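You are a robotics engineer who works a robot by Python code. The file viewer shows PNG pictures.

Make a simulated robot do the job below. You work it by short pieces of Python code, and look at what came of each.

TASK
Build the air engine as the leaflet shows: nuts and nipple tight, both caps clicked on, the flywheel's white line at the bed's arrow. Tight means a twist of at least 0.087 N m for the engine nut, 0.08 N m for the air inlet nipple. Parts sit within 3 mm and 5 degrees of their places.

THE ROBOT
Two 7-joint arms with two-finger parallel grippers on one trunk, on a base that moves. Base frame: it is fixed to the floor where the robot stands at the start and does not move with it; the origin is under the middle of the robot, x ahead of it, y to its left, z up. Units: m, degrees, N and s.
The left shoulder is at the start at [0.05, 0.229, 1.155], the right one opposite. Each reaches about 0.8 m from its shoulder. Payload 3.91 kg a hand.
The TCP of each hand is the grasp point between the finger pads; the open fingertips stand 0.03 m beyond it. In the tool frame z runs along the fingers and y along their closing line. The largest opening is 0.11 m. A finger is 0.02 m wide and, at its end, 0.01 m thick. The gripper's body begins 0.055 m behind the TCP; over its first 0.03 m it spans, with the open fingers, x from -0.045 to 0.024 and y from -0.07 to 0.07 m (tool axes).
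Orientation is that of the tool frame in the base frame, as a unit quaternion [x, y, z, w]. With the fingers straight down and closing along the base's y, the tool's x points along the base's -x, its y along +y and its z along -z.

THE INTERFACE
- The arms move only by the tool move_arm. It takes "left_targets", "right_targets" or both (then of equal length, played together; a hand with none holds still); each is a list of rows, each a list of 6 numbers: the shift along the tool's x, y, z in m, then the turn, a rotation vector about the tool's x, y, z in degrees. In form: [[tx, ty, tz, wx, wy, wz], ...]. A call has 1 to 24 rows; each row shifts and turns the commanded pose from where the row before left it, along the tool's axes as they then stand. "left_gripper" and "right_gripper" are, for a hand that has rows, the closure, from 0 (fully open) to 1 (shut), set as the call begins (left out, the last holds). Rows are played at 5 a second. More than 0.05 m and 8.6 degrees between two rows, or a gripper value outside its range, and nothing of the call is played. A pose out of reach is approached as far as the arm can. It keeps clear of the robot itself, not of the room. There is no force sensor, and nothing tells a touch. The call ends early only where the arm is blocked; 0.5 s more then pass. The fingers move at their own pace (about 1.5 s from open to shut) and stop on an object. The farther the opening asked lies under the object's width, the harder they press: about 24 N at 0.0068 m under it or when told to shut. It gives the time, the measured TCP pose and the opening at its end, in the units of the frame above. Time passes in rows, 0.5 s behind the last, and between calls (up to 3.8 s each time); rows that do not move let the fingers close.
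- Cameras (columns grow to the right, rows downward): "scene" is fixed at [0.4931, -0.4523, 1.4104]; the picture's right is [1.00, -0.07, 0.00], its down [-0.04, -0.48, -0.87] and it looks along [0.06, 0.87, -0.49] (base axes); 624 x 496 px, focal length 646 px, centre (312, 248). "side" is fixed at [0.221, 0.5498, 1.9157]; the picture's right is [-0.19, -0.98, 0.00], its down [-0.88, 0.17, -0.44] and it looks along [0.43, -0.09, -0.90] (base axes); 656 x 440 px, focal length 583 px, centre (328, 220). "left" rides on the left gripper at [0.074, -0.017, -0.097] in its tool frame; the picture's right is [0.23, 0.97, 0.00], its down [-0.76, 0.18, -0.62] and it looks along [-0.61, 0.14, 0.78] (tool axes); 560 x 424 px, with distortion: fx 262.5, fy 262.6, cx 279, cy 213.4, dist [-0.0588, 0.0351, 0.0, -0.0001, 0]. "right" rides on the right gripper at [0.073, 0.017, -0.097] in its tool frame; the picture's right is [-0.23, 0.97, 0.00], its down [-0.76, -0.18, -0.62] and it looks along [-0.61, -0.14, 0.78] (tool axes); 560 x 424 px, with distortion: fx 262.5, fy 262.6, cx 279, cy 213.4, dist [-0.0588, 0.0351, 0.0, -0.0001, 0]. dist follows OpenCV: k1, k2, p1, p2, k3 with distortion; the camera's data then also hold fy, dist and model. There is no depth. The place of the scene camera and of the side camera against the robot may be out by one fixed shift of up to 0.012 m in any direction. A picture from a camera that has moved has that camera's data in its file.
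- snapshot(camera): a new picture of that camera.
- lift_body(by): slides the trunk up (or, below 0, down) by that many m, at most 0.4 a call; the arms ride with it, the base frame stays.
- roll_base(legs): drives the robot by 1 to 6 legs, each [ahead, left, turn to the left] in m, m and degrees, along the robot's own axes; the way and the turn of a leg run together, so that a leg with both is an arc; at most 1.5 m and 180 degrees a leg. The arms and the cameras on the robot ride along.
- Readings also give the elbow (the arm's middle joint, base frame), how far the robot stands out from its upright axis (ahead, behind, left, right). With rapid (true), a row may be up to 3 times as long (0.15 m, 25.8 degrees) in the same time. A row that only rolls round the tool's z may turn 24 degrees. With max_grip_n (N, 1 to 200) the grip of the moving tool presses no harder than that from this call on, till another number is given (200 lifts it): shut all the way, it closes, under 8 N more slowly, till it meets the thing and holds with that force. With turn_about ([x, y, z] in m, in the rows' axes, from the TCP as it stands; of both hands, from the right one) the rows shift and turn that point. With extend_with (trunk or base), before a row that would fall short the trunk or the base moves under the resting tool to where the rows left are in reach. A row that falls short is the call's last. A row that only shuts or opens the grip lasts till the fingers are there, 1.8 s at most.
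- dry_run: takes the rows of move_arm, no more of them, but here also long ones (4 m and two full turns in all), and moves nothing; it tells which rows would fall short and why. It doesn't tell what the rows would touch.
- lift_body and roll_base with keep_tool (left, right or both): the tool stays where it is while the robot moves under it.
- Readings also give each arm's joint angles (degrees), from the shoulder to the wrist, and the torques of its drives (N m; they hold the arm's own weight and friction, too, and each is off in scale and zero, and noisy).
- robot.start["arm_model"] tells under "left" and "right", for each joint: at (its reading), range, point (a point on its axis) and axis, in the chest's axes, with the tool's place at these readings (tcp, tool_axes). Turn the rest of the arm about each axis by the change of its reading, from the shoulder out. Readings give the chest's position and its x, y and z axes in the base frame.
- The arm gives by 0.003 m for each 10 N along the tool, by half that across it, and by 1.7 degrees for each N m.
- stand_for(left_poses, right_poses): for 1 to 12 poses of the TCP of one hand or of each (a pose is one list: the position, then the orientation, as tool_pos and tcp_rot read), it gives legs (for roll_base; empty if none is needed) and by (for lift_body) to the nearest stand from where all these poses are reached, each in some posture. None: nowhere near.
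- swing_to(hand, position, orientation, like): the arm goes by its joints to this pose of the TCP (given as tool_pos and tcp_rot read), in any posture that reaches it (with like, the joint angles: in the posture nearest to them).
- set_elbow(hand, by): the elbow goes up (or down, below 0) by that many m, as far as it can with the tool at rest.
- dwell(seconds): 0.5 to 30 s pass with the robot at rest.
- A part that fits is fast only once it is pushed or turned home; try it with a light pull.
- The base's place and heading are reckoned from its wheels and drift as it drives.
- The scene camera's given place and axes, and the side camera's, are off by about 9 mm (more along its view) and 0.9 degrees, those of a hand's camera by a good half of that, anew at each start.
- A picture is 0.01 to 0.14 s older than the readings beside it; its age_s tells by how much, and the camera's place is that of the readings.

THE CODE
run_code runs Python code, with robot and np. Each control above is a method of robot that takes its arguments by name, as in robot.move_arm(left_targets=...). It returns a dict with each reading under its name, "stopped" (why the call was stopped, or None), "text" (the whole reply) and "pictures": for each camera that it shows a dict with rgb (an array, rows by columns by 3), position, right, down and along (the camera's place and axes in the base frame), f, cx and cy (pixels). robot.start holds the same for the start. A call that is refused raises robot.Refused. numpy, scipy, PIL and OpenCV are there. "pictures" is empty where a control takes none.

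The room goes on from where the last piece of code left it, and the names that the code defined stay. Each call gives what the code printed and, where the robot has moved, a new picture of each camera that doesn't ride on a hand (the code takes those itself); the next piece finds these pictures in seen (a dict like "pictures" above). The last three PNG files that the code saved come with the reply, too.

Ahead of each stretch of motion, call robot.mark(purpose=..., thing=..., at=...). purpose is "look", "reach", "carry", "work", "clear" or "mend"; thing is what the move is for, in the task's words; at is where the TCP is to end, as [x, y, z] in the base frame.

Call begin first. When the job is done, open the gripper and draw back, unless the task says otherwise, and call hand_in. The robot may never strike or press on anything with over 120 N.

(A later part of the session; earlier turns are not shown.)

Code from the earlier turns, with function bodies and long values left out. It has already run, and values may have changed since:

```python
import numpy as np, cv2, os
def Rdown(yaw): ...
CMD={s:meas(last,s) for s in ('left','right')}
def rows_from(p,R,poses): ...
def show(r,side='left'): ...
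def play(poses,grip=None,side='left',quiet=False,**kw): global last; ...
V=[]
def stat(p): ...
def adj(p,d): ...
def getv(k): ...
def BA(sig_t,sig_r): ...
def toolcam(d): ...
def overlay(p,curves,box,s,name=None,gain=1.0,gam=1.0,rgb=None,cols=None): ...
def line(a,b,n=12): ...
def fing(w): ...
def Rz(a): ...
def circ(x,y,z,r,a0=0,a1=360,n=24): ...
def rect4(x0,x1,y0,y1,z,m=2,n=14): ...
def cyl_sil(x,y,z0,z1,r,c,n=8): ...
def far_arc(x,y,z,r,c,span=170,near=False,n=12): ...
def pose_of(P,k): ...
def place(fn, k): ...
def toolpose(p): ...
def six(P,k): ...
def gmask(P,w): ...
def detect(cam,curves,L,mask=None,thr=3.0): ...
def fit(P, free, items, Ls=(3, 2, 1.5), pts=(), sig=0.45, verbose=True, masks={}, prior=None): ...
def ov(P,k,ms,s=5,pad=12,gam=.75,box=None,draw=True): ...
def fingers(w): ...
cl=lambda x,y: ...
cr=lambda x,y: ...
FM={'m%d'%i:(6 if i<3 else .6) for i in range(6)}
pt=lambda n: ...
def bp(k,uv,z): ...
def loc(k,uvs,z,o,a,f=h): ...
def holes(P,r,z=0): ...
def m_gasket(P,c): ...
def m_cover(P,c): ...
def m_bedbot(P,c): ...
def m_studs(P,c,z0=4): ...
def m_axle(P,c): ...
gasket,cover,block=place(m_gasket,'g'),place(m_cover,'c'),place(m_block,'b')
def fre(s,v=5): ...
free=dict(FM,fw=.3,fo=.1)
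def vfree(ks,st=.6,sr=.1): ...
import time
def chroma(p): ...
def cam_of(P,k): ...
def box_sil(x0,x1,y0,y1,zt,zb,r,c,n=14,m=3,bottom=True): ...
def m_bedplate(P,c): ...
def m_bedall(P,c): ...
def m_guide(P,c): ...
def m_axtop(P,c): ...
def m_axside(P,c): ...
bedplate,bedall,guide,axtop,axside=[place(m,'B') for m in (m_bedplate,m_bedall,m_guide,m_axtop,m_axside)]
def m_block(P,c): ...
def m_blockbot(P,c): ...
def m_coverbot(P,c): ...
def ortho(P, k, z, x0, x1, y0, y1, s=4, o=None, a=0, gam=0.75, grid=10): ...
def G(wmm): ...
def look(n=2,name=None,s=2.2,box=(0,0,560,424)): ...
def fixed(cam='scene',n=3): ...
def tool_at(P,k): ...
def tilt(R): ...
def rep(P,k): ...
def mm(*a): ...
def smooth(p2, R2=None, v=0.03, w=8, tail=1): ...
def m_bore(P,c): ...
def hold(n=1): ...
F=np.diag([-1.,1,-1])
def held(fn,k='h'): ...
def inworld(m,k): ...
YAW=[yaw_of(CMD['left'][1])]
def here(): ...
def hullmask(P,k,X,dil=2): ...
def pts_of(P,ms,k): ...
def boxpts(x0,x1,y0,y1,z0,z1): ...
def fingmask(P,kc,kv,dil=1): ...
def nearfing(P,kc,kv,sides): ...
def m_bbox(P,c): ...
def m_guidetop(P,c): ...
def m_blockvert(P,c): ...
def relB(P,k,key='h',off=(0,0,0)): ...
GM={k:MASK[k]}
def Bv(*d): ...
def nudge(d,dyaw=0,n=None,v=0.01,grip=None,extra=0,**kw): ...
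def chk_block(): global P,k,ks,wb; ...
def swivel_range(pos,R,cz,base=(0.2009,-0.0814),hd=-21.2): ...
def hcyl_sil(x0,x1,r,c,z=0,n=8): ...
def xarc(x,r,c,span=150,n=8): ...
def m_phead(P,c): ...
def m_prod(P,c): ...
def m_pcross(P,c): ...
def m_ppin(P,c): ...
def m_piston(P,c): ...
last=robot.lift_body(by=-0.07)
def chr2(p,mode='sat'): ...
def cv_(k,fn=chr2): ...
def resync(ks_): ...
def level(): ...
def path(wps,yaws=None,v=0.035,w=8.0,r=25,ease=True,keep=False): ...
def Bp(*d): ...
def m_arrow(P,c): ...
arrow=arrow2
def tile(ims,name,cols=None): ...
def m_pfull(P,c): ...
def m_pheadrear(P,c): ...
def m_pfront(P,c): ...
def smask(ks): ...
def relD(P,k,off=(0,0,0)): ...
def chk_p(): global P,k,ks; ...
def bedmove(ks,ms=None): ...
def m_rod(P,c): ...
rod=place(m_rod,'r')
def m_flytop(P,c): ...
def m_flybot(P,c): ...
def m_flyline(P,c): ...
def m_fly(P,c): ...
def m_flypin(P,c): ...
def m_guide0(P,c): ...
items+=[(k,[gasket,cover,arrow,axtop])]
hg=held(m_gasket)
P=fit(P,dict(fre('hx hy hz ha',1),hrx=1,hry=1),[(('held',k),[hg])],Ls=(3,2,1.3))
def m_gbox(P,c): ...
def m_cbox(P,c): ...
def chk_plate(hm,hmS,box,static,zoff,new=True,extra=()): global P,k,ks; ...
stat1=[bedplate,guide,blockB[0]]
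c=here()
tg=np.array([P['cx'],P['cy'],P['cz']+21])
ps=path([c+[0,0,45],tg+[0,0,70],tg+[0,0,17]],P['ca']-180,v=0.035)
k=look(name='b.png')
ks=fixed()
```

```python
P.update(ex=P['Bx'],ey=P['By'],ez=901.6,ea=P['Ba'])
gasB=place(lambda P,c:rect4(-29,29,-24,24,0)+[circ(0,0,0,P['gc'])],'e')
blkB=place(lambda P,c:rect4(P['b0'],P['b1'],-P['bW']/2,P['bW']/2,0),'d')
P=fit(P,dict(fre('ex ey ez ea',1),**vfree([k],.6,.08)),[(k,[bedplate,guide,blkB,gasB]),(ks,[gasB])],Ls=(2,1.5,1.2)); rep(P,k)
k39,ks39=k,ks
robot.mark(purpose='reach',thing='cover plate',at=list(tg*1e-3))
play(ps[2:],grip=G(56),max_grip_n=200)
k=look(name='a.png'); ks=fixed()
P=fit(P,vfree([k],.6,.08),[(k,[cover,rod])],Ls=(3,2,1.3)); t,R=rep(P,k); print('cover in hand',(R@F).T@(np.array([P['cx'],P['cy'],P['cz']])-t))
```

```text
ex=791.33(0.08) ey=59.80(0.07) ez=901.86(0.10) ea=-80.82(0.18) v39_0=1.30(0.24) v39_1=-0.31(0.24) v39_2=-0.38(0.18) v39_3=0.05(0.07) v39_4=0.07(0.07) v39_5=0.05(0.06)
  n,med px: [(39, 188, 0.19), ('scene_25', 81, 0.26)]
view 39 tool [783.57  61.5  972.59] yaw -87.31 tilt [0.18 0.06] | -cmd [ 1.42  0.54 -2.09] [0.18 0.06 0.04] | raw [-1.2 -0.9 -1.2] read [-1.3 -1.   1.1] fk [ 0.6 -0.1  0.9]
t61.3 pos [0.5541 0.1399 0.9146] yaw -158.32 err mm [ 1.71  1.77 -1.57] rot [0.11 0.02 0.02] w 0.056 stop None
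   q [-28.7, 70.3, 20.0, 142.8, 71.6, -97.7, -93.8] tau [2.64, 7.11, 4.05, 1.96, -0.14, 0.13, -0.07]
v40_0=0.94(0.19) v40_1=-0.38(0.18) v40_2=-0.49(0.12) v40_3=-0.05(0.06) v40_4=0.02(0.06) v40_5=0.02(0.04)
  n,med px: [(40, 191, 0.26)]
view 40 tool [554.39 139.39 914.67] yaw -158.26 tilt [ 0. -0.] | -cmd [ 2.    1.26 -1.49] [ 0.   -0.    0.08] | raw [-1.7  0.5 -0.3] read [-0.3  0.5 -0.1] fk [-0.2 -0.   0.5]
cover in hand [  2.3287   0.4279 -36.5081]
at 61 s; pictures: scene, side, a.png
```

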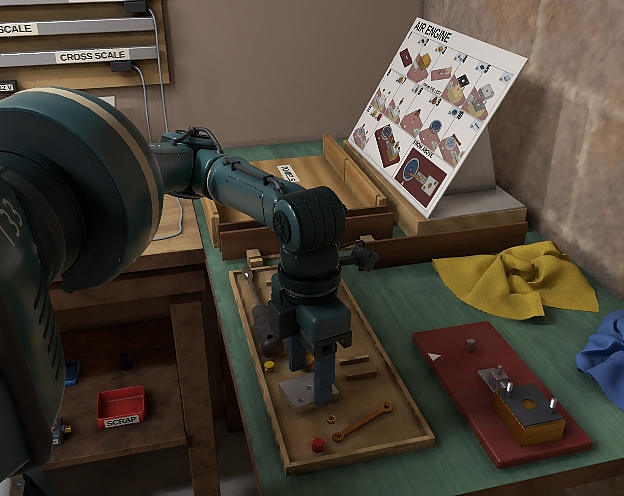

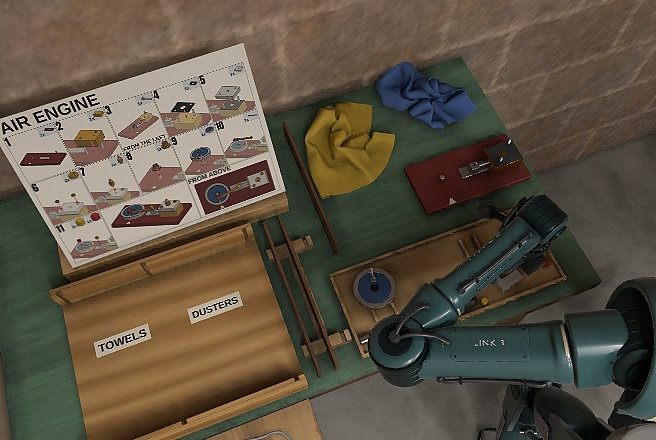

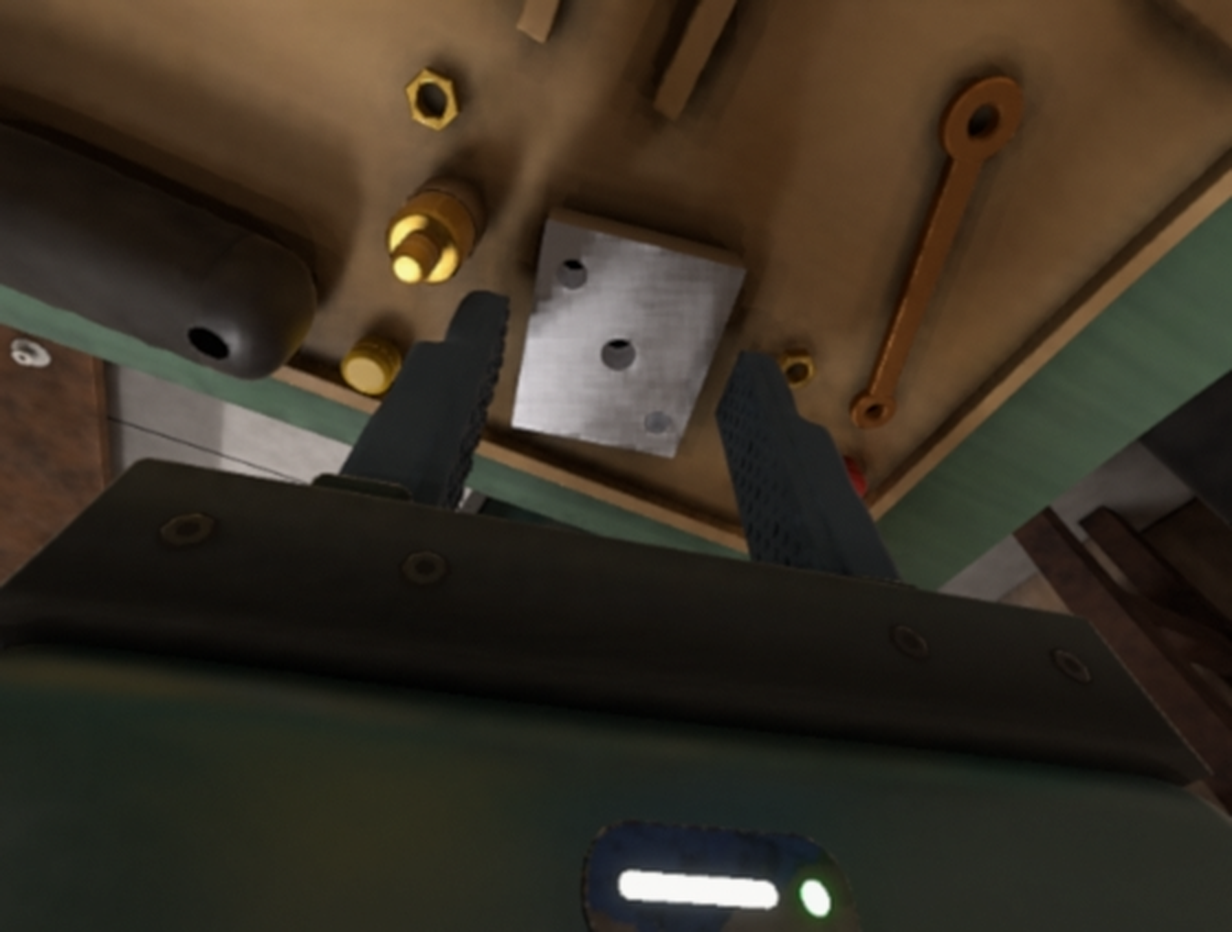

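```python
_cam_of0=cam_of
def cam_of(P,k):
    q=_cam_of0(P,k)
    if not isinstance(k,str):
        s=1+P.get('mf',0)*.01; q['f']=q['f']*s; q['fy']=q['fy']*s
        d=np.array(q['dist']); d[0]+=P.get('mk',0)*.01; q['dist']=d
    elif k.startswith('scene'): q['f']=q['f']*(1+P.get('sf',0)*.01)
    return q
items+=[(k39,[bedplate,guide,blkB,gasB]),(ks39,[gasB]),(k,[cover,rod]),(('f',k),[fingers(V[k]['w'])]),(('f',32),[fingers(V[32]['w'])]),(('f',23),[fingers(V[23]['w'])]),(33,[gasket,cover,arrow,axtop]),(18,[rod]),(5,[rod]),('scene',[rod])]
free.update(vfree([k39,k,33],.6,.08)); free.update(fre('ex ey ez ea rx ry rz ra rL riA riB roA roB rW rH',1)); free.update(mf=.5,mk=.5,sf=.5)
t0=time.time()
Q=fit(P,free,items,Ls=(1.5,),masks=GM,prior=dict({k:0 for k in FM},Az=0.3,mf=0,mk=0,sf=0)); print(time.time()-t0)
for i in (4,6,9,11,18,23,25,32,33,39,40): rep(Q,i)
```

```text
m0=-3.01(0.10) m1=6.38(0.12) m2=2.96(0.24) m3=-0.46(0.05) m4=0.74(0.04) m5=-0.48(0.03) fw=19.29(0.05) fo=0.42(0.03) gL=58.26(0.08) gW=47.95(0.08) gh=3.47(0.03) gc=7.90(0.03) cL=58.17(0.08) cW=48.05(0.07) ch=3.46(0.03) cc=4.27(0.04) b0=-32.81(0.08) b1=32.77(0.08) bW=49.96(0.08) bh=3.21(0.04) B0=-194.57(0.27) B1=44.53(0.16) BW=115.18(0.34) G0=-93.03(0.15) G1=-33.47(0.21) GW=23.60(0.22) GH=3.98(0.40) Ax=-136.99(0.15) Aw=7.72(0.10) At=-41.27(0.18) sH=44.99(0.44) sr=3.00(0.05) aH=15.12(0.37) ar=5.24(0.04) gx=618.52(0.17) gy=179.90(0.17) gz=875.81(0.24) ga=-81.05(0.08) cx=552.02(0.18) cy=137.98(0.18) cz=878.38(0.25) ca=21.75(0.07) bx=602.42(0.20) by=293.49(0.20) bz=893.06(0.27) ba=-80.73(0.09) Bx=791.44(0.22) By=59.70(0.21) Bz=875.12(0.44) Ba=-80.99(0.06) scene0=5.51(1.09) side0=4.43(2.69) scene1=20.21(1.03) side1=-1.69(2.81) scene2=-2.39(2.38) side2=9.74(1.80) scene3=0.79(0.07) side3=0.51(0.14) scene4=1.16(0.07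) side4=0.28(0.14) scene5=0.57(0.06) side5=0.67(0.08) v0_0=-0.38(0.45) v0_1=-0.16(0.48) v0_2=0.00(0.41) v0_3=0.01(0.06) v0_4=-0.00(0.05) v0_5=-0.11(0.05) v1_0=0.54(0.38) v1_1=-0.04(0.42) v1_2=-0.14(0.31) v1_3=-0.01(0.06) v1_4=-0.01(0.06) v1_5=0.01(0.05) v4_0=-0.87(0.35) v4_1=-0.03(0.36) v4_2=-0.93(0.28) v4_3=-0.04(0.07) v4_4=-0.11(0.07) v4_5=-0.07(0.06) v5_0=-0.33(0.31) v5_1=-0.25(0.31) v5_2=0.05(0.21) v5_3=0.01(0.06) v5_4=-0.05(0.06) v5_5=-0.02(0.05) v6_0=-0.10(0.34) v6_1=-0.01(0.36) v6_2=-0.06(0.33) v6_3=0.01(0.07) v6_4=-0.12(0.07) v6_5=0.03(0.07) Br=2.54(0.71) v9_0=-0.39(0.26) v9_1=-0.23(0.27) v9_2=-0.26(0.28) v9_3=-0.03(0.07) v9_4=-0.03(0.07) v9_5=0.00(0.07) bH=25.46(0.20) v11_0=0.53(0.29) v11_1=-0.75(0.32) v11_2=0.31(0.36) v11_3=0.04(0.07) v11_4=0.02(0.07) v11_5=0.01(0.07) v18_0=0.06(0.25) v18_1=0.34(0.29) v18_2=-0.69(0.25) v18_3=0.04(0.06) v18_4=-0.01(0.06) v18_5=0.09(0.05) cH=12.20(0.37) Az=0.35(0.36) v25_0=0.26(0.25) v25_1=-0.38(0.25) v25_2=0.29(0.26) v25_3=0.03(0.07) v25_4=-0.02(0.06) v25_5=0.00(0.06) v23_0=-0.37(0.24) v23_1=-0.25(0.26) v23_2=0.26(0.29) v23_3=0.04(0.07) v23_4=-0.00(0.07) v23_5=0.02(0.07) dx=790.85(0.22) dy=59.45(0.22) dz=900.74(0.28) da=-80.78(0.14) v32_0=1.35(0.21) v32_1=0.06(0.25) v32_2=-0.53(0.19) v32_3=0.02(0.07) v32_4=-0.01(0.05) v32_5=-0.00(0.04) v39_0=1.16(0.30) v39_1=-0.31(0.31) v39_2=-0.15(0.27) v39_3=0.03(0.07) v39_4=0.07(0.07) v39_5=0.04(0.07) v40_0=0.97(0.25) v40_1=-0.02(0.25) v40_2=-0.01(0.23) v40_3=-0.03(0.07) v40_4=0.02(0.07) v40_5=0.02(0.06) v33_0=-0.60(0.21) v33_1=0.02(0.25) v33_2=0.02(0.19) v33_3=0.02(0.07) v33_4=0.03(0.05) v33_5=0.03(0.04) ex=791.17(0.22) ey=59.77(0.22) ez=902.08(0.28) ea=-80.71(0.18) rx=609.49(0.19) ry=83.72(0.19) rz=870.91(0.26) ra=33.39(0.08) rL=75.01(0.11) riA=3.22(0.06) riB=2.51(0.06) roA=7.94(0.07) roB=6.41(0.08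) rW=7.67(0.16) rH=3.82(0.17) mf=-0.13(0.14) mk=-0.01(0.09) sf=-0.17(0.34)
  n,med px: [(0, 376, 0.15), (1, 283, 0.11), (4, 108, 0.07), (5, 300, 0.17), (6, 198, 0.24), ('scene', 438, 0.16), ('side', 373, 0.13), (7, 72, 0.14), (8, 72, 0.2), ('scene_c', 71, 0.2), (('f', 0), 88, 0.14), (('f', 1), 88, 0.08), (('f', 4), 88, 0.08), (9, 100, 0.2), (('f', 9), 75, 0.15), (11, 36, 0.1), (18, 216, 0.18), (25, 52, 0.12), ('scene_11', 133, 0.16), (23, 81, 0.19), (32, 225, 0.18), (39, 190, 0.15), ('scene_25', 81, 0.31), (40, 192, 0.15), (('f', 40), 69, 0.16), (('f', 32), 73, 0.21), (('f', 23), 72, 0.3), (33, 214, 0.17), (18, 89, 0.13), (5, 70, 0.12), ('scene', 87, 0.11)]
22.3859281539917
Traceback (most recent call last):
  File "code54", line 14, in <module>
    for i in (4,6,9,11,18,23,25,32,33,39,40): rep(Q,i)
                                              ~~~^^^^^
  File "code20", line 21, in rep
    print('view',k,'tool',np.round(t,2),'yaw %.2f'%yaw_of(R),'tilt',tilt(R),'| -cmd',np.round(t-pc*1e3,2),np.round(Rot.from_matrix(R@Rc.T).as_rotvec(degrees=True),2),'| raw',np.round(V[k]['raw'][0]*1e3-t,1),'read',np.round(V[k]['tp']*1e3-t,1),'fk',np.round(V[k]['fk'][0]*1e3-t,1))
                                                                                                                                                                                       ~~~~^^^^^^^
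KeyError: 'raw'
at 61 s; pictures: none, as the robot has not moved
```

```python
P=Q
for a in ('mf','mk','sf'): free.pop(a)
t,R=rep(P,k); d=np.array([P['cx'],P['cy'],P['cz']+21.3])-t; print(d)
play(path([here()+d],v=0.01,keep=True))
play(hold(1),grip=1.0)
k=look(); kg=k
hc,hcb=held(m_cover),held(m_coverbot); P.update(hx=0,hy=0,hz=-21.3,ha=0,hrx=0,hry=0)
P=fit(P,dict(fre('hx hy hz ha'),hrx=.3,hry=.3),[(('held',k),[hc,hcb])],Ls=(3,2,1.3))
robot.mark(purpose='carry',thing='cover plate onto the studs',at=[0.7914,0.0597,0.935])
c=here(); tg=np.array([P['Bx'],P['By']-1,920+4.5+12-P['hz']+1])-Bv(P['hx'],0,0)
play(path([c+[0,0,70],tg+[0,0,28],tg],P['Ba'],v=0.03))
k=look(name='b.png'); ks=fixed()
stat2=[bedplate,guide,blkB]
a,b=chk_plate([hc,hcb],[hc,hcb],m_cbox,stat2,-12,new=False)
```

```text
view 40 tool [553.95 139.06 914.5 ] yaw -158.26 tilt [ 0.02 -0.01] | -cmd [ 1.56  0.93 -1.66] [ 0.02 -0.01  0.08] | raw [-1.3  0.8 -0.2] read [0.2 0.8 0.1] fk [0.2 0.3 0.6]
[ -1.9258  -1.08   -14.8202]
t62.4 pos [0.5507 0.1373 0.9023] yaw -158.32 err mm [0.24 0.25 0.95] rot [0.11 0.02 0.02] w 0.056 stop None
   q [-29.4, 70.0, 17.3, 142.5, 68.7, -95.7, -93.7] tau [2.63, 7.04, 4.18, 2.55, -0.13, 0.02, 0.03]
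t63.4 pos [0.5507 0.1373 0.9023] yaw -158.32 err mm [0.24 0.25 0.95] rot [0.11 0.02 0.02] w 0.0477 stop None
   q [-29.4, 70.0, 17.3, 142.5, 68.7, -95.7, -93.6] tau [3.06, 7.81, 3.82, 2.23, -0.02, 0.0, 0.04]
hx=-0.41(0.09) hy=-0.04(0.07) hz=-23.38(0.21) ha=-0.10(0.13) hrx=-0.03(0.25) hry=-0.16(0.19)
  n,med px: [(('held', 41), 102, 0.22)]
t64.2 pos [0.5504 0.1384 0.9317] yaw -154.93 err mm [-241.11   80.11  -29.18] rot [ -0.01   0.17 -73.94] w 0.0477 stop None
   q [-26.9, 70.9, 22.2, 144.0, 75.1, -100.2, -89.1] tau [3.62, 7.85, 4.0, 1.45, -0.01, 0.14, 0.01]
hx=-0.37(0.09) hy=0.03(0.06) hz=-23.39(0.21) ha=-0.20(0.14) hrx=0.09(0.27) hry=-0.00(0.23) v42_0=1.03(0.38) v42_1=-0.98(0.49) v42_2=-0.70(0.23) v42_3=0.06(0.08) v42_4=0.05(0.08) v42_5=-0.00(0.08)
  n,med px: [(('held', 42), 96, 0.2), ('scene_27', 92, 0.16)]
view 42 tool [552.51 137.64 931.44] yaw -154.83 tilt [-0.02 -0.02] | -cmd [-239.     79.34  -29.44] [  0.    -0.03 -73.84] | raw [-1.3 -0.6  0. ] read [-2.1  0.8  0.3] fk [-0.1  0.   0.5]
REL [-114.43 -223.41   20.92] [  0.11   0.01 -74.04] (stud tips at 45.0 )
at 64 s; pictures: scene, side, b.png, a.png
```

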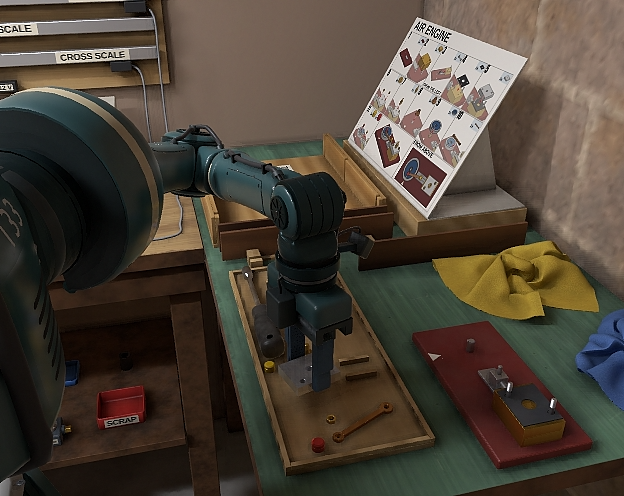

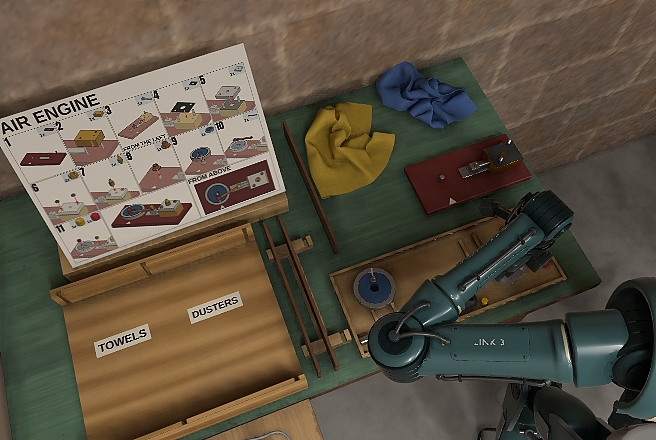

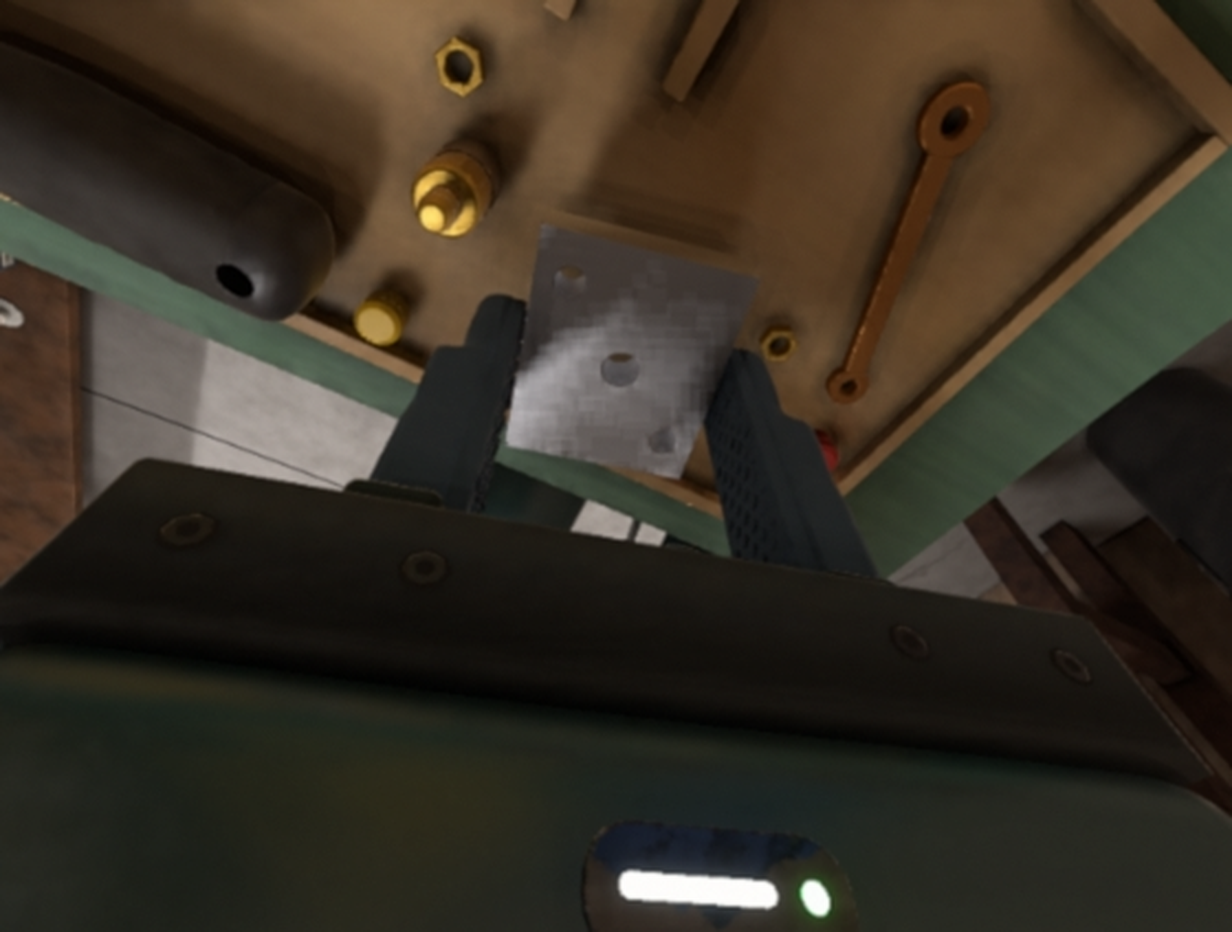

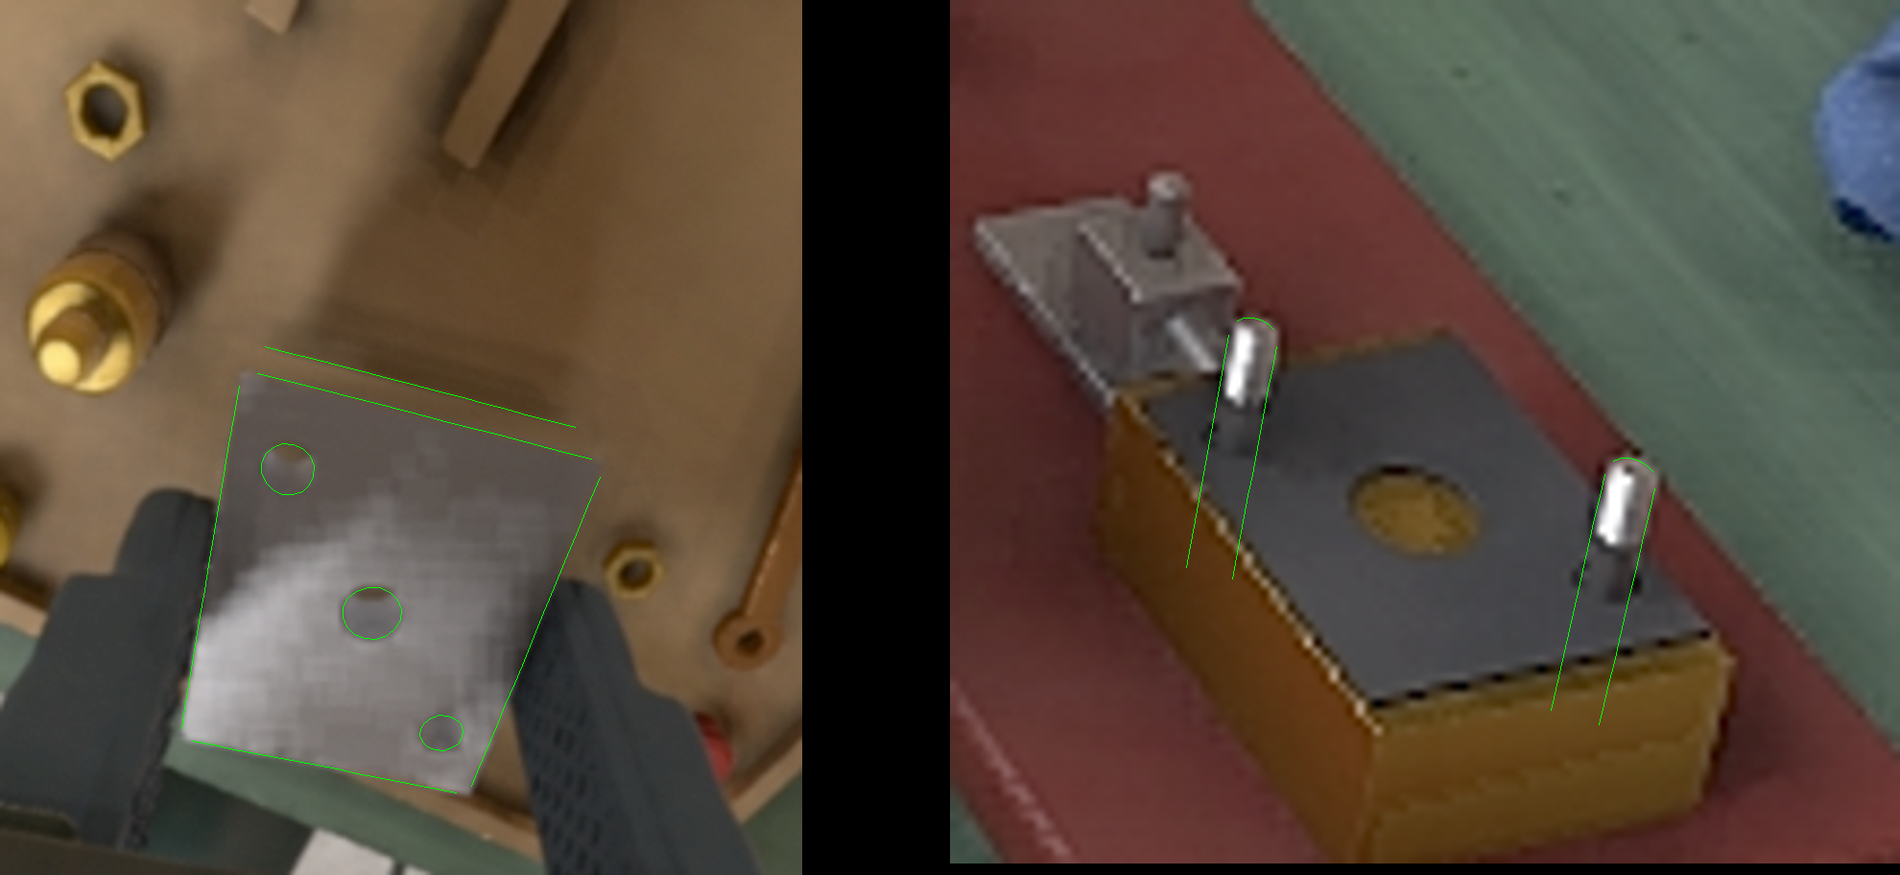

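```python
print(last['text']); print({a:b for a,b in last.items() if a not in('text','pictures')}.keys())
print(robot.dry_run(left_targets=[[0,0,0,0,0,0]])['text'])
print(robot.dry_run(left_targets=[[0,0,-.03,0,0,0]])['text'])
print(robot.dry_run(left_targets=[[.02,0,-.03,0,0,0]])['text'])
```

```text
clock: 64.2
left_tool_pos: [0.5504, 0.1384, 0.9317]
left_tcp_rot: [0.976, 0.217, -0.001, -0.001]
left_width: 0.0477
left_joint angles: [-26.9, 70.9, 22.2, 144.0, 75.1, -100.2, -89.1]
left_joint torques: [3.62, 7.85, 4.0, 1.45, -0.01, 0.14, 0.01]
left_elbow: [0.4138, 0.4009, 1.075]
left hand out of reach, approached as far as the arm can: row 2 (row 2: joint 4 at its end (1 is at the shoulder); short by 0.01 m and 2.0 degrees)
right_tool_pos: [0.2578, -0.4843, 0.7279]
right_tcp_rot: [0.269, 0.963, -0.002, 0.0]
right_width: 0.1098
right_joint angles: [59.5, 83.8, -120.0, 125.3, -138.1, 47.5, -107.8]
right_joint torques: [4.15, 5.17, 3.31, 2.68, 0.11, -0.2, 0.0]
right_elbow: [0.0918, -0.6091, 1.1308]
left joints allow a turn about the tool's z of: [80.0, -260.0]
trunk travel left (down, up): [-0.385, 0.118]
robot x, y, heading: [0.2021, -0.0783, -20.9]
stands out: [0.307, 0.295, 0.596, 0.6]
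chest position: [0.2017, -0.0801, 1.1664]
chest axes: [[0.9322, -0.3619, 0.0], [0.3619, 0.9322, -0.0001], [0.0, 0.0001, 1.0]]
dict_keys(['stopped', 'clock', 'left_tool_pos', 'left_tcp_rot', 'left_width', 'left_joint angles', 'left_joint torques', 'left_elbow', 'left hand out of reach, approached as far as the arm can', 'right_tool_pos', 'right_tcp_rot', 'right_width', 'right_joint angles', 'right_joint torques', 'right_elbow', "left joints allow a turn about the tool's z of", 'trunk travel left (down, up)', 'robot x, y, heading', 'stands out', 'chest position', 'chest axes'])
every row is in reach
left hand would fall short: row 1 (row 1: joint 4 at its end (1 is at the shoulder); short by 0.011 m and 0.0 degrees; the last pose is in reach with the trunk moved by -0.05 m; with extend_with the robot looks for a place from which the rows are in reach)
every row is in reach
at 64 s; pictures: scene, side
```

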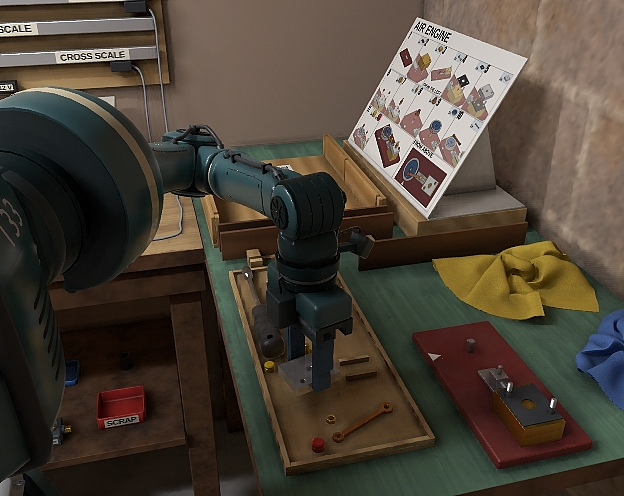

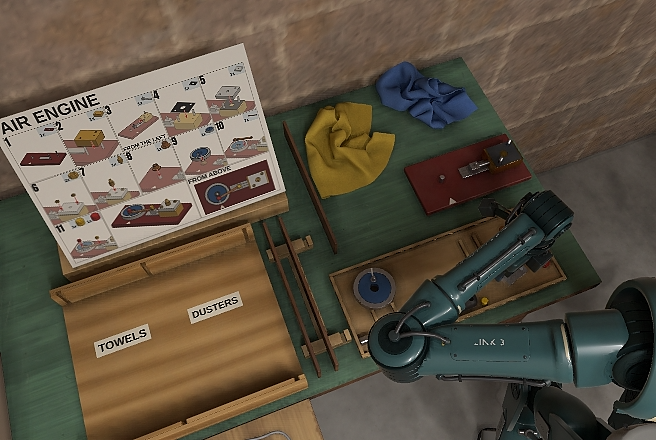

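```python
def play(poses,grip=None,side='left',quiet=False,check=True,**kw):
    global last
    for i in range(0,len(poses),24):
        ch=poses[i:i+24]
        a={side+'_targets':rows_from(*CMD[side],ch)}
        if check:
            d=robot.dry_run(**a)['text']
            if 'every row is in reach' not in d: raise RuntimeError('dry run: '+d)
        if grip is not None: a[side+'_gripper']=float(grip)
        last=robot.move_arm(**a,**kw)
        CMD[side]=ch[-1]
        if last['stopped'] or any('out of reach' in x or 'block' in x for x in last):
            print(last['text']); raise RuntimeError('ended early')
    if not quiet: show(last,side)
    return last
Q=fit(P,vfree([k],.6,.08),[(k,[rod])],Ls=(3,2,1.3)); t,R=rep(Q,k)
CMD['left']=(np.array([551.6,138.0,931.6])*1e-3,Rdown(-154.87)); YAW[0]=-154.87
play(path([[620,120,975],tg+[0,0,28],tg],P['Ba'],v=0.03))
k=look(name='b.png'); ks=fixed()
a,b=chk_plate([hc,hcb],[hc,hcb],m_cbox,stat2,-12,new=False)
```

```text
v42_0=0.93(0.25) v42_1=-0.53(0.27) v42_2=-0.42(0.25) v42_3=0.06(0.07) v42_4=0.04(0.07) v42_5=0.03(0.07)
  n,med px: [(42, 87, 0.13)]
view 42 tool [552.01 137.4  931.5 ] yaw -154.86 tilt [-0.02 -0.03] | -cmd [-239.49   79.11  -29.38] [ -0.    -0.04 -73.87] | raw [-0.8 -0.3 -0. ] read [-1.6  1.   0.2] fk [0.4 0.3 0.4]
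t67.2 pos [0.7931 0.0562 0.9602] yaw -81.08 err mm [ 1.59 -2.09 -0.68] rot [ 0.14  0.34 -0.09] w 0.0477 stop None
   q [-56.3, 135.5, 33.8, 87.8, 117.9, -62.9, -35.4] tau [13.42, 3.78, 4.78, -2.13, -0.09, 0.02, -0.07]
hx=-0.53(0.07) hy=-0.13(0.05) hz=-23.43(0.16) ha=-0.10(0.11) hrx=0.22(0.23) hry=0.02(0.17) v43_0=0.09(0.22) v43_1=-0.81(0.22) v43_2=-0.82(0.16) v43_3=0.01(0.07) v43_4=-0.04(0.07) v43_5=-0.07(0.06)
  n,med px: [(43, 56, 0.21), (('held', 43), 103, 0.17), ('scene_28', 89, 0.18)]
view 43 tool [792.48  56.81 959.74] yaw -81.07 tilt [0.01 0.32] | -cmd [ 0.97 -1.48 -1.14] [ 0.01  0.32 -0.08] | raw [ 0.2 -1.5 -0.7] read [ 0.6 -0.6  0.5] fk [ 1.2 -0.1 -0.2]
REL [ 2.45  0.29 49.2 ] [-0.1   0.08 -0.17] (stud tips at 45.0 )
at 67 s; pictures: scene, side, b.png, a.png
```

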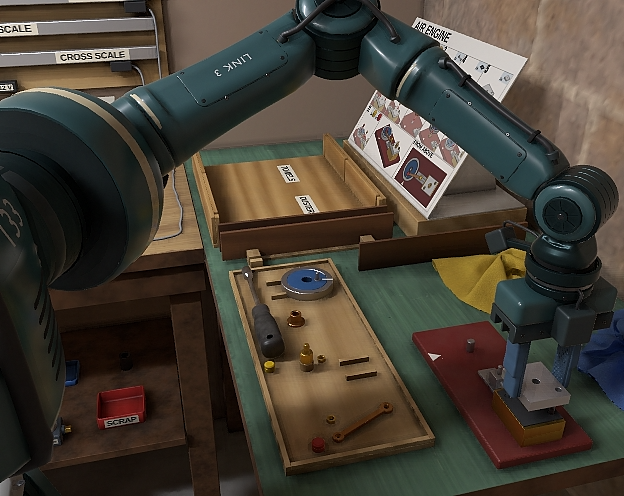

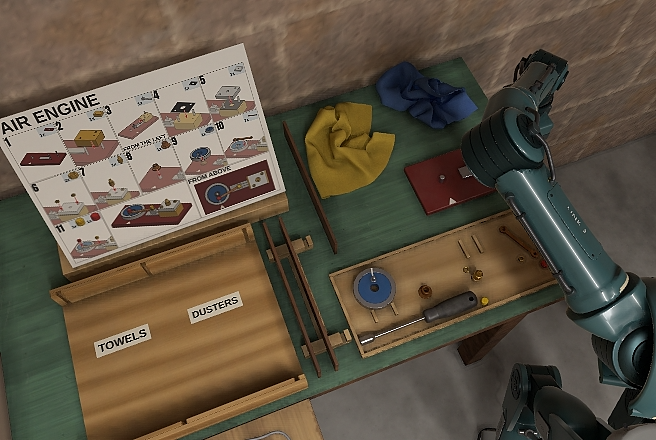

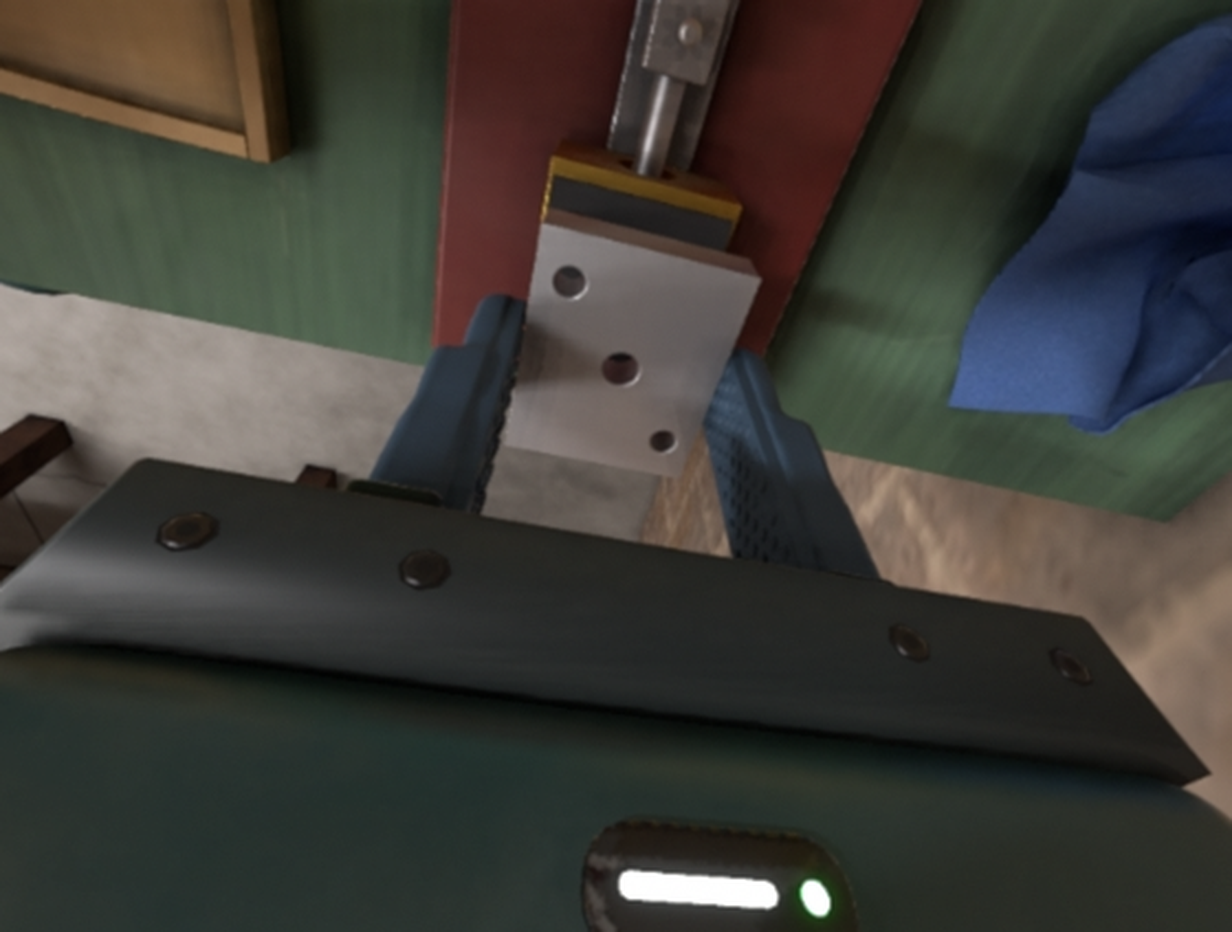

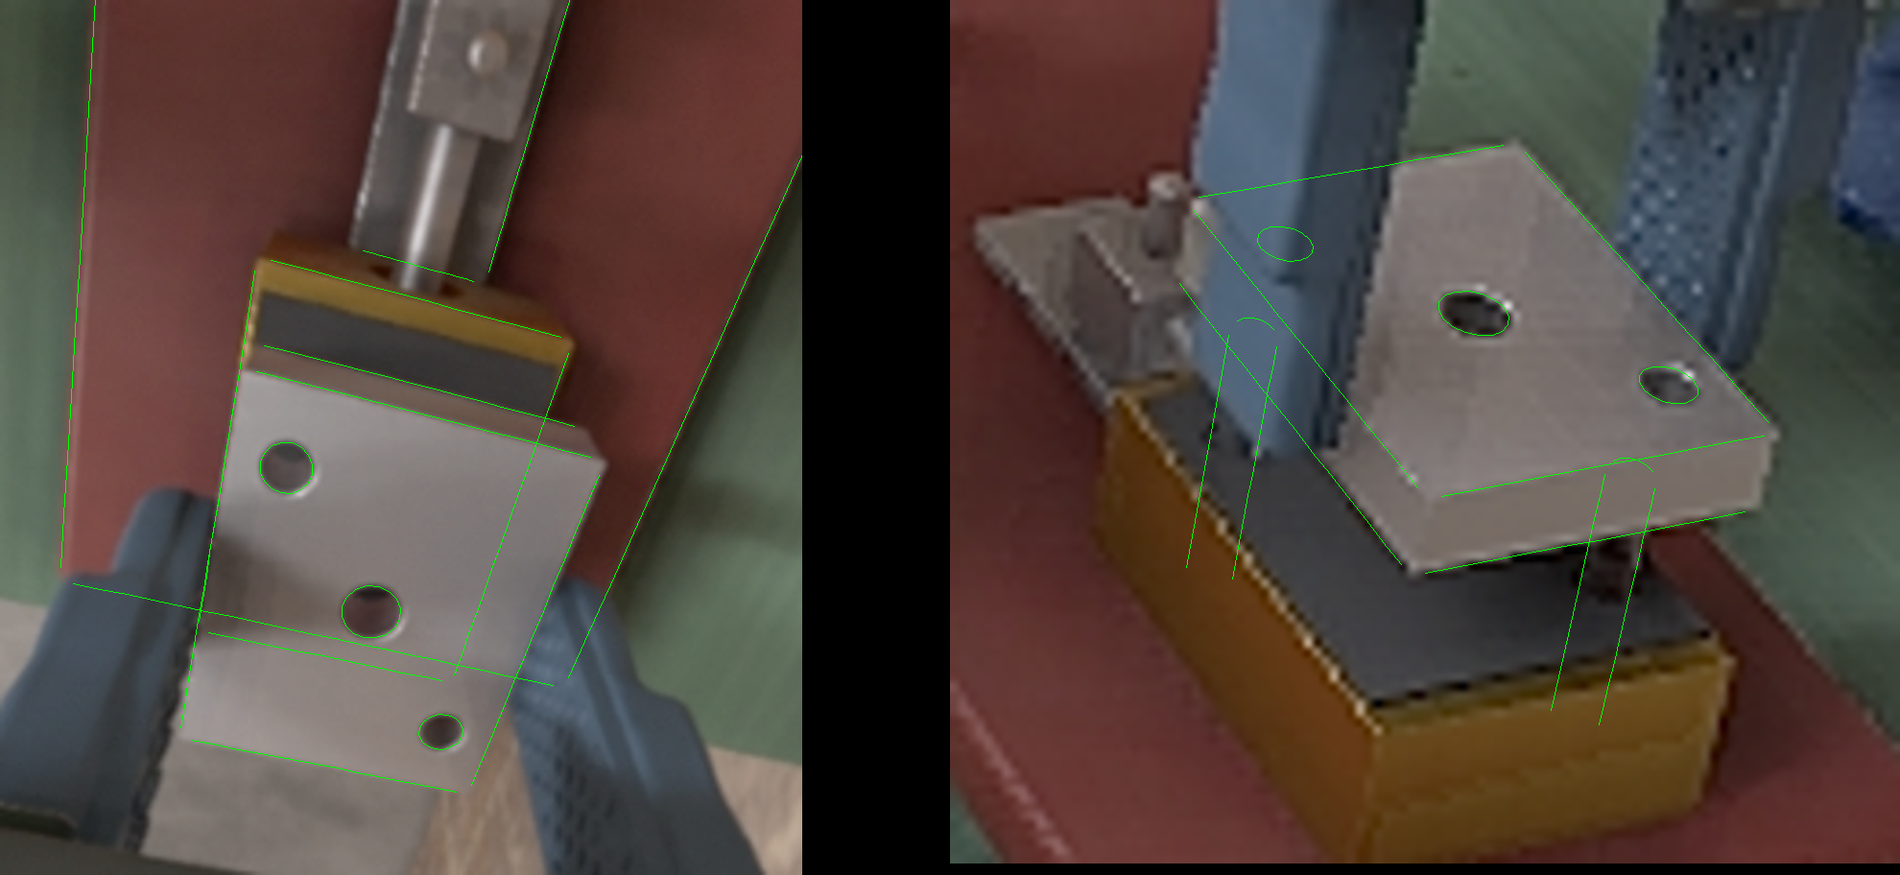

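```python
nudge(Bv(-2.45,-.45,-3.0),.15,n=2)
a,b=chk_plate([hc,hcb],[hc,hcb],m_cbox,stat2,-12)
```

```text
t67.8 pos [0.7915 0.0589 0.9566] yaw -80.67 err mm [ 0.82 -1.74 -1.28] rot [0.06 0.25 0.17] w 0.0477 stop None
   q [-56.4, 135.1, 33.5, 88.1, 117.6, -62.4, -35.1] tau [12.32, 3.58, 4.98, -2.42, -0.06, 0.0, -0.03]
hx=-0.54(0.07) hy=-0.12(0.05) hz=-23.40(0.16) ha=-0.09(0.11) hrx=0.17(0.23) hry=0.05(0.17) v44_0=0.58(0.21) v44_1=-0.51(0.22) v44_2=-0.60(0.16) v44_3=-0.01(0.07) v44_4=-0.03(0.07) v44_5=-0.06(0.06)
  n,med px: [(44, 56, 0.18), (('held', 44), 103, 0.16), ('scene_29', 89, 0.14)]
view 44 tool [791.86  59.97 956.85] yaw -80.63 tilt [-0.01  0.31] | -cmd [ 1.18 -0.68 -1.03] [-0.01  0.31  0.21] | raw [-0.  -0.7 -0.1] read [-0.4 -1.1 -0.2] fk [ 1.1 -0.7 -0.4]
REL [-0.77  0.18 46.32] [-0.14  0.09  0.27] (stud tips at 45.0 )
at 68 s; pictures: scene, side, a.png
```

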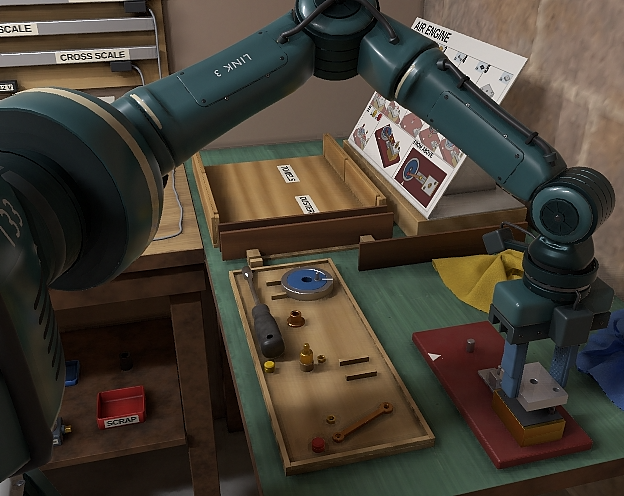

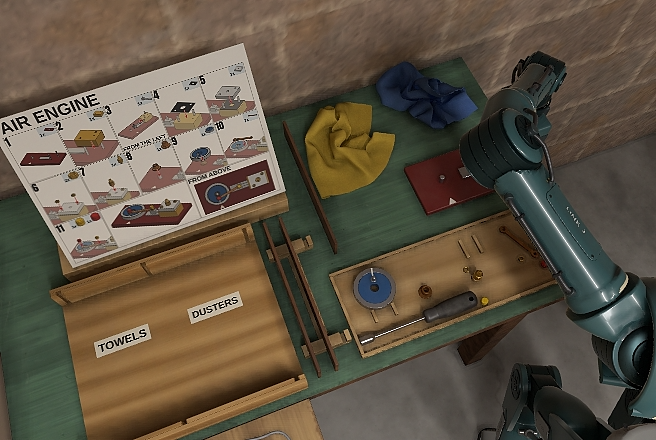

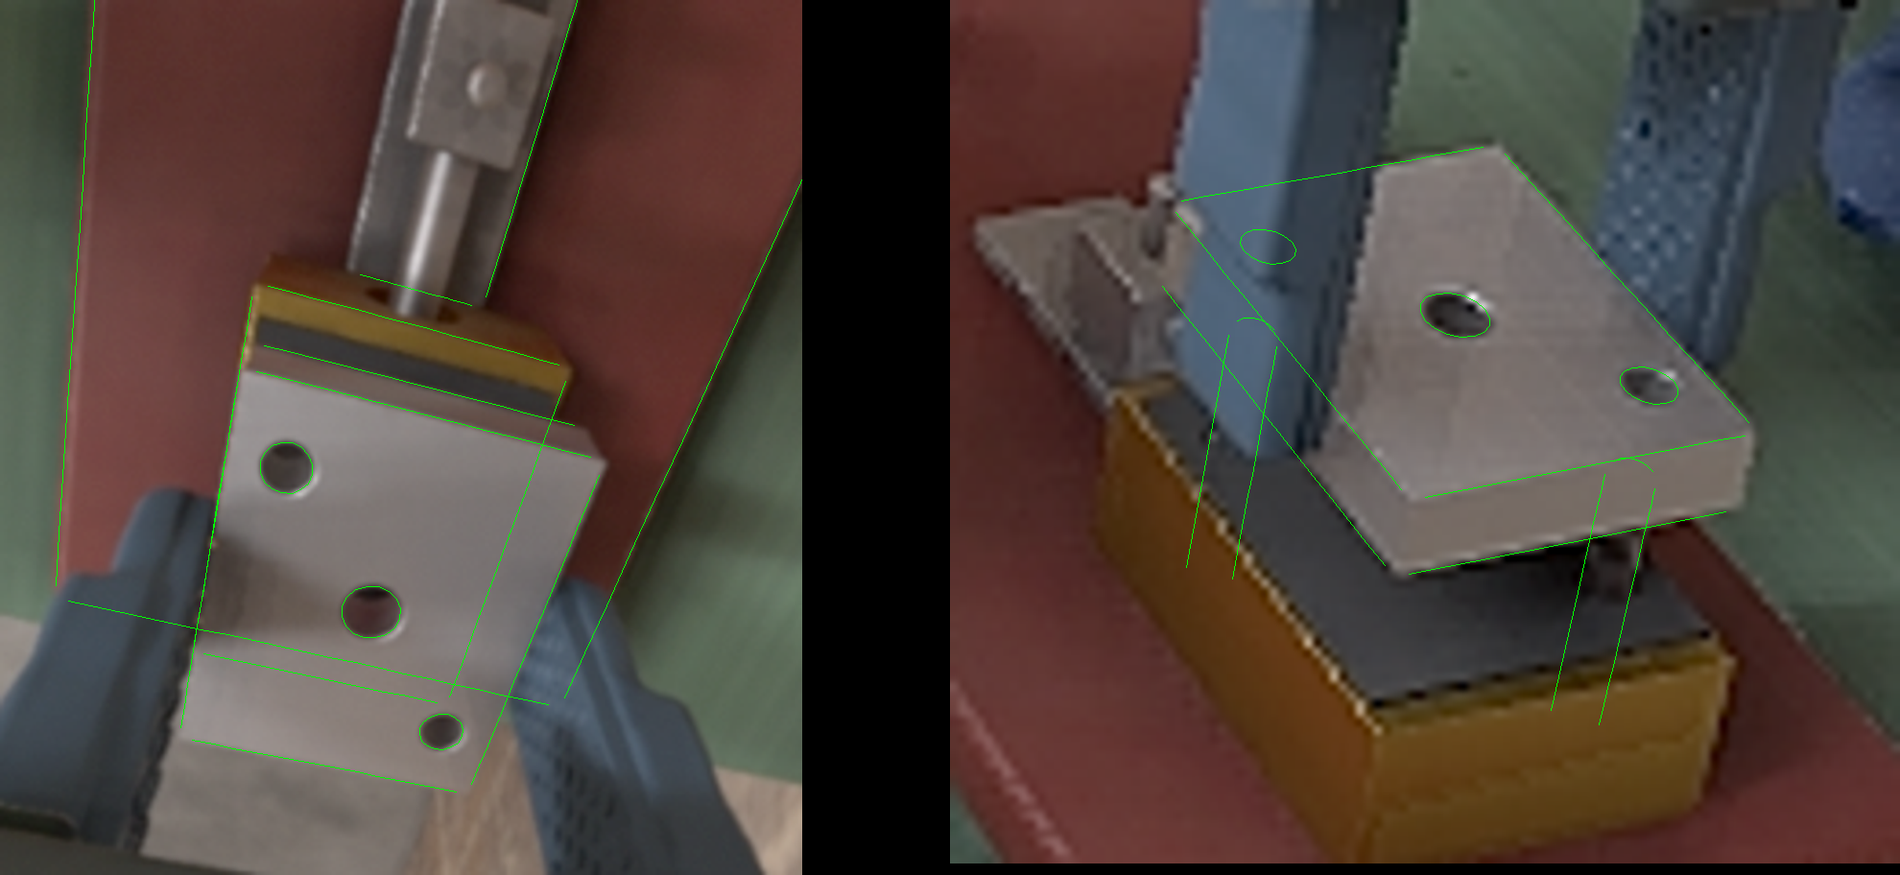

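```python
c=here(); R0=CMD['left'][1]
play([((c+Bv(*d))*1e-3,R0) for d in [(.3,0,-1.2),(.3,0,-3.2),(.3,0,-6)]])
a,b=chk_plate([hc,hcb],[hc,hcb],m_cbox,stat2,-12)
```

```text
t68.8 pos [0.7923 0.0594 0.9514] yaw -80.83 err mm [ 1.57 -0.95 -0.48] rot [-0.17  0.15  0.01] w 0.0477 stop None
   q [-57.1, 135.0, 33.5, 88.0, 117.4, -61.8, -35.2] tau [11.97, 3.22, 3.58, -2.85, -0.46, -0.2, 0.0]
hx=-0.60(0.07) hy=-0.16(0.05) hz=-23.25(0.16) ha=-0.07(0.12) hrx=0.12(0.24) hry=0.14(0.18) v45_0=-0.12(0.21) v45_1=0.34(0.22) v45_2=-0.72(0.16) v45_3=-0.05(0.07) v45_4=-0.08(0.07) v45_5=-0.09(0.06)
  n,med px: [(45, 57, 0.19), (('held', 45), 103, 0.17), ('scene_30', 90, 0.21)]
view 45 tool [791.86  59.54 951.72] yaw -80.76 tilt [-0.22  0.23] | -cmd [ 1.13 -0.8  -0.16] [-0.22  0.23  0.08] | raw [ 0.2  0.2 -1.4] read [ 0.4 -0.1 -0.3] fk [ 1.   0.  -0.6]
REL [-0.29  0.09 41.35] [-0.14 -0.03  0.15] (stud tips at 45.0 )
at 69 s; pictures: scene, side, a.png
```

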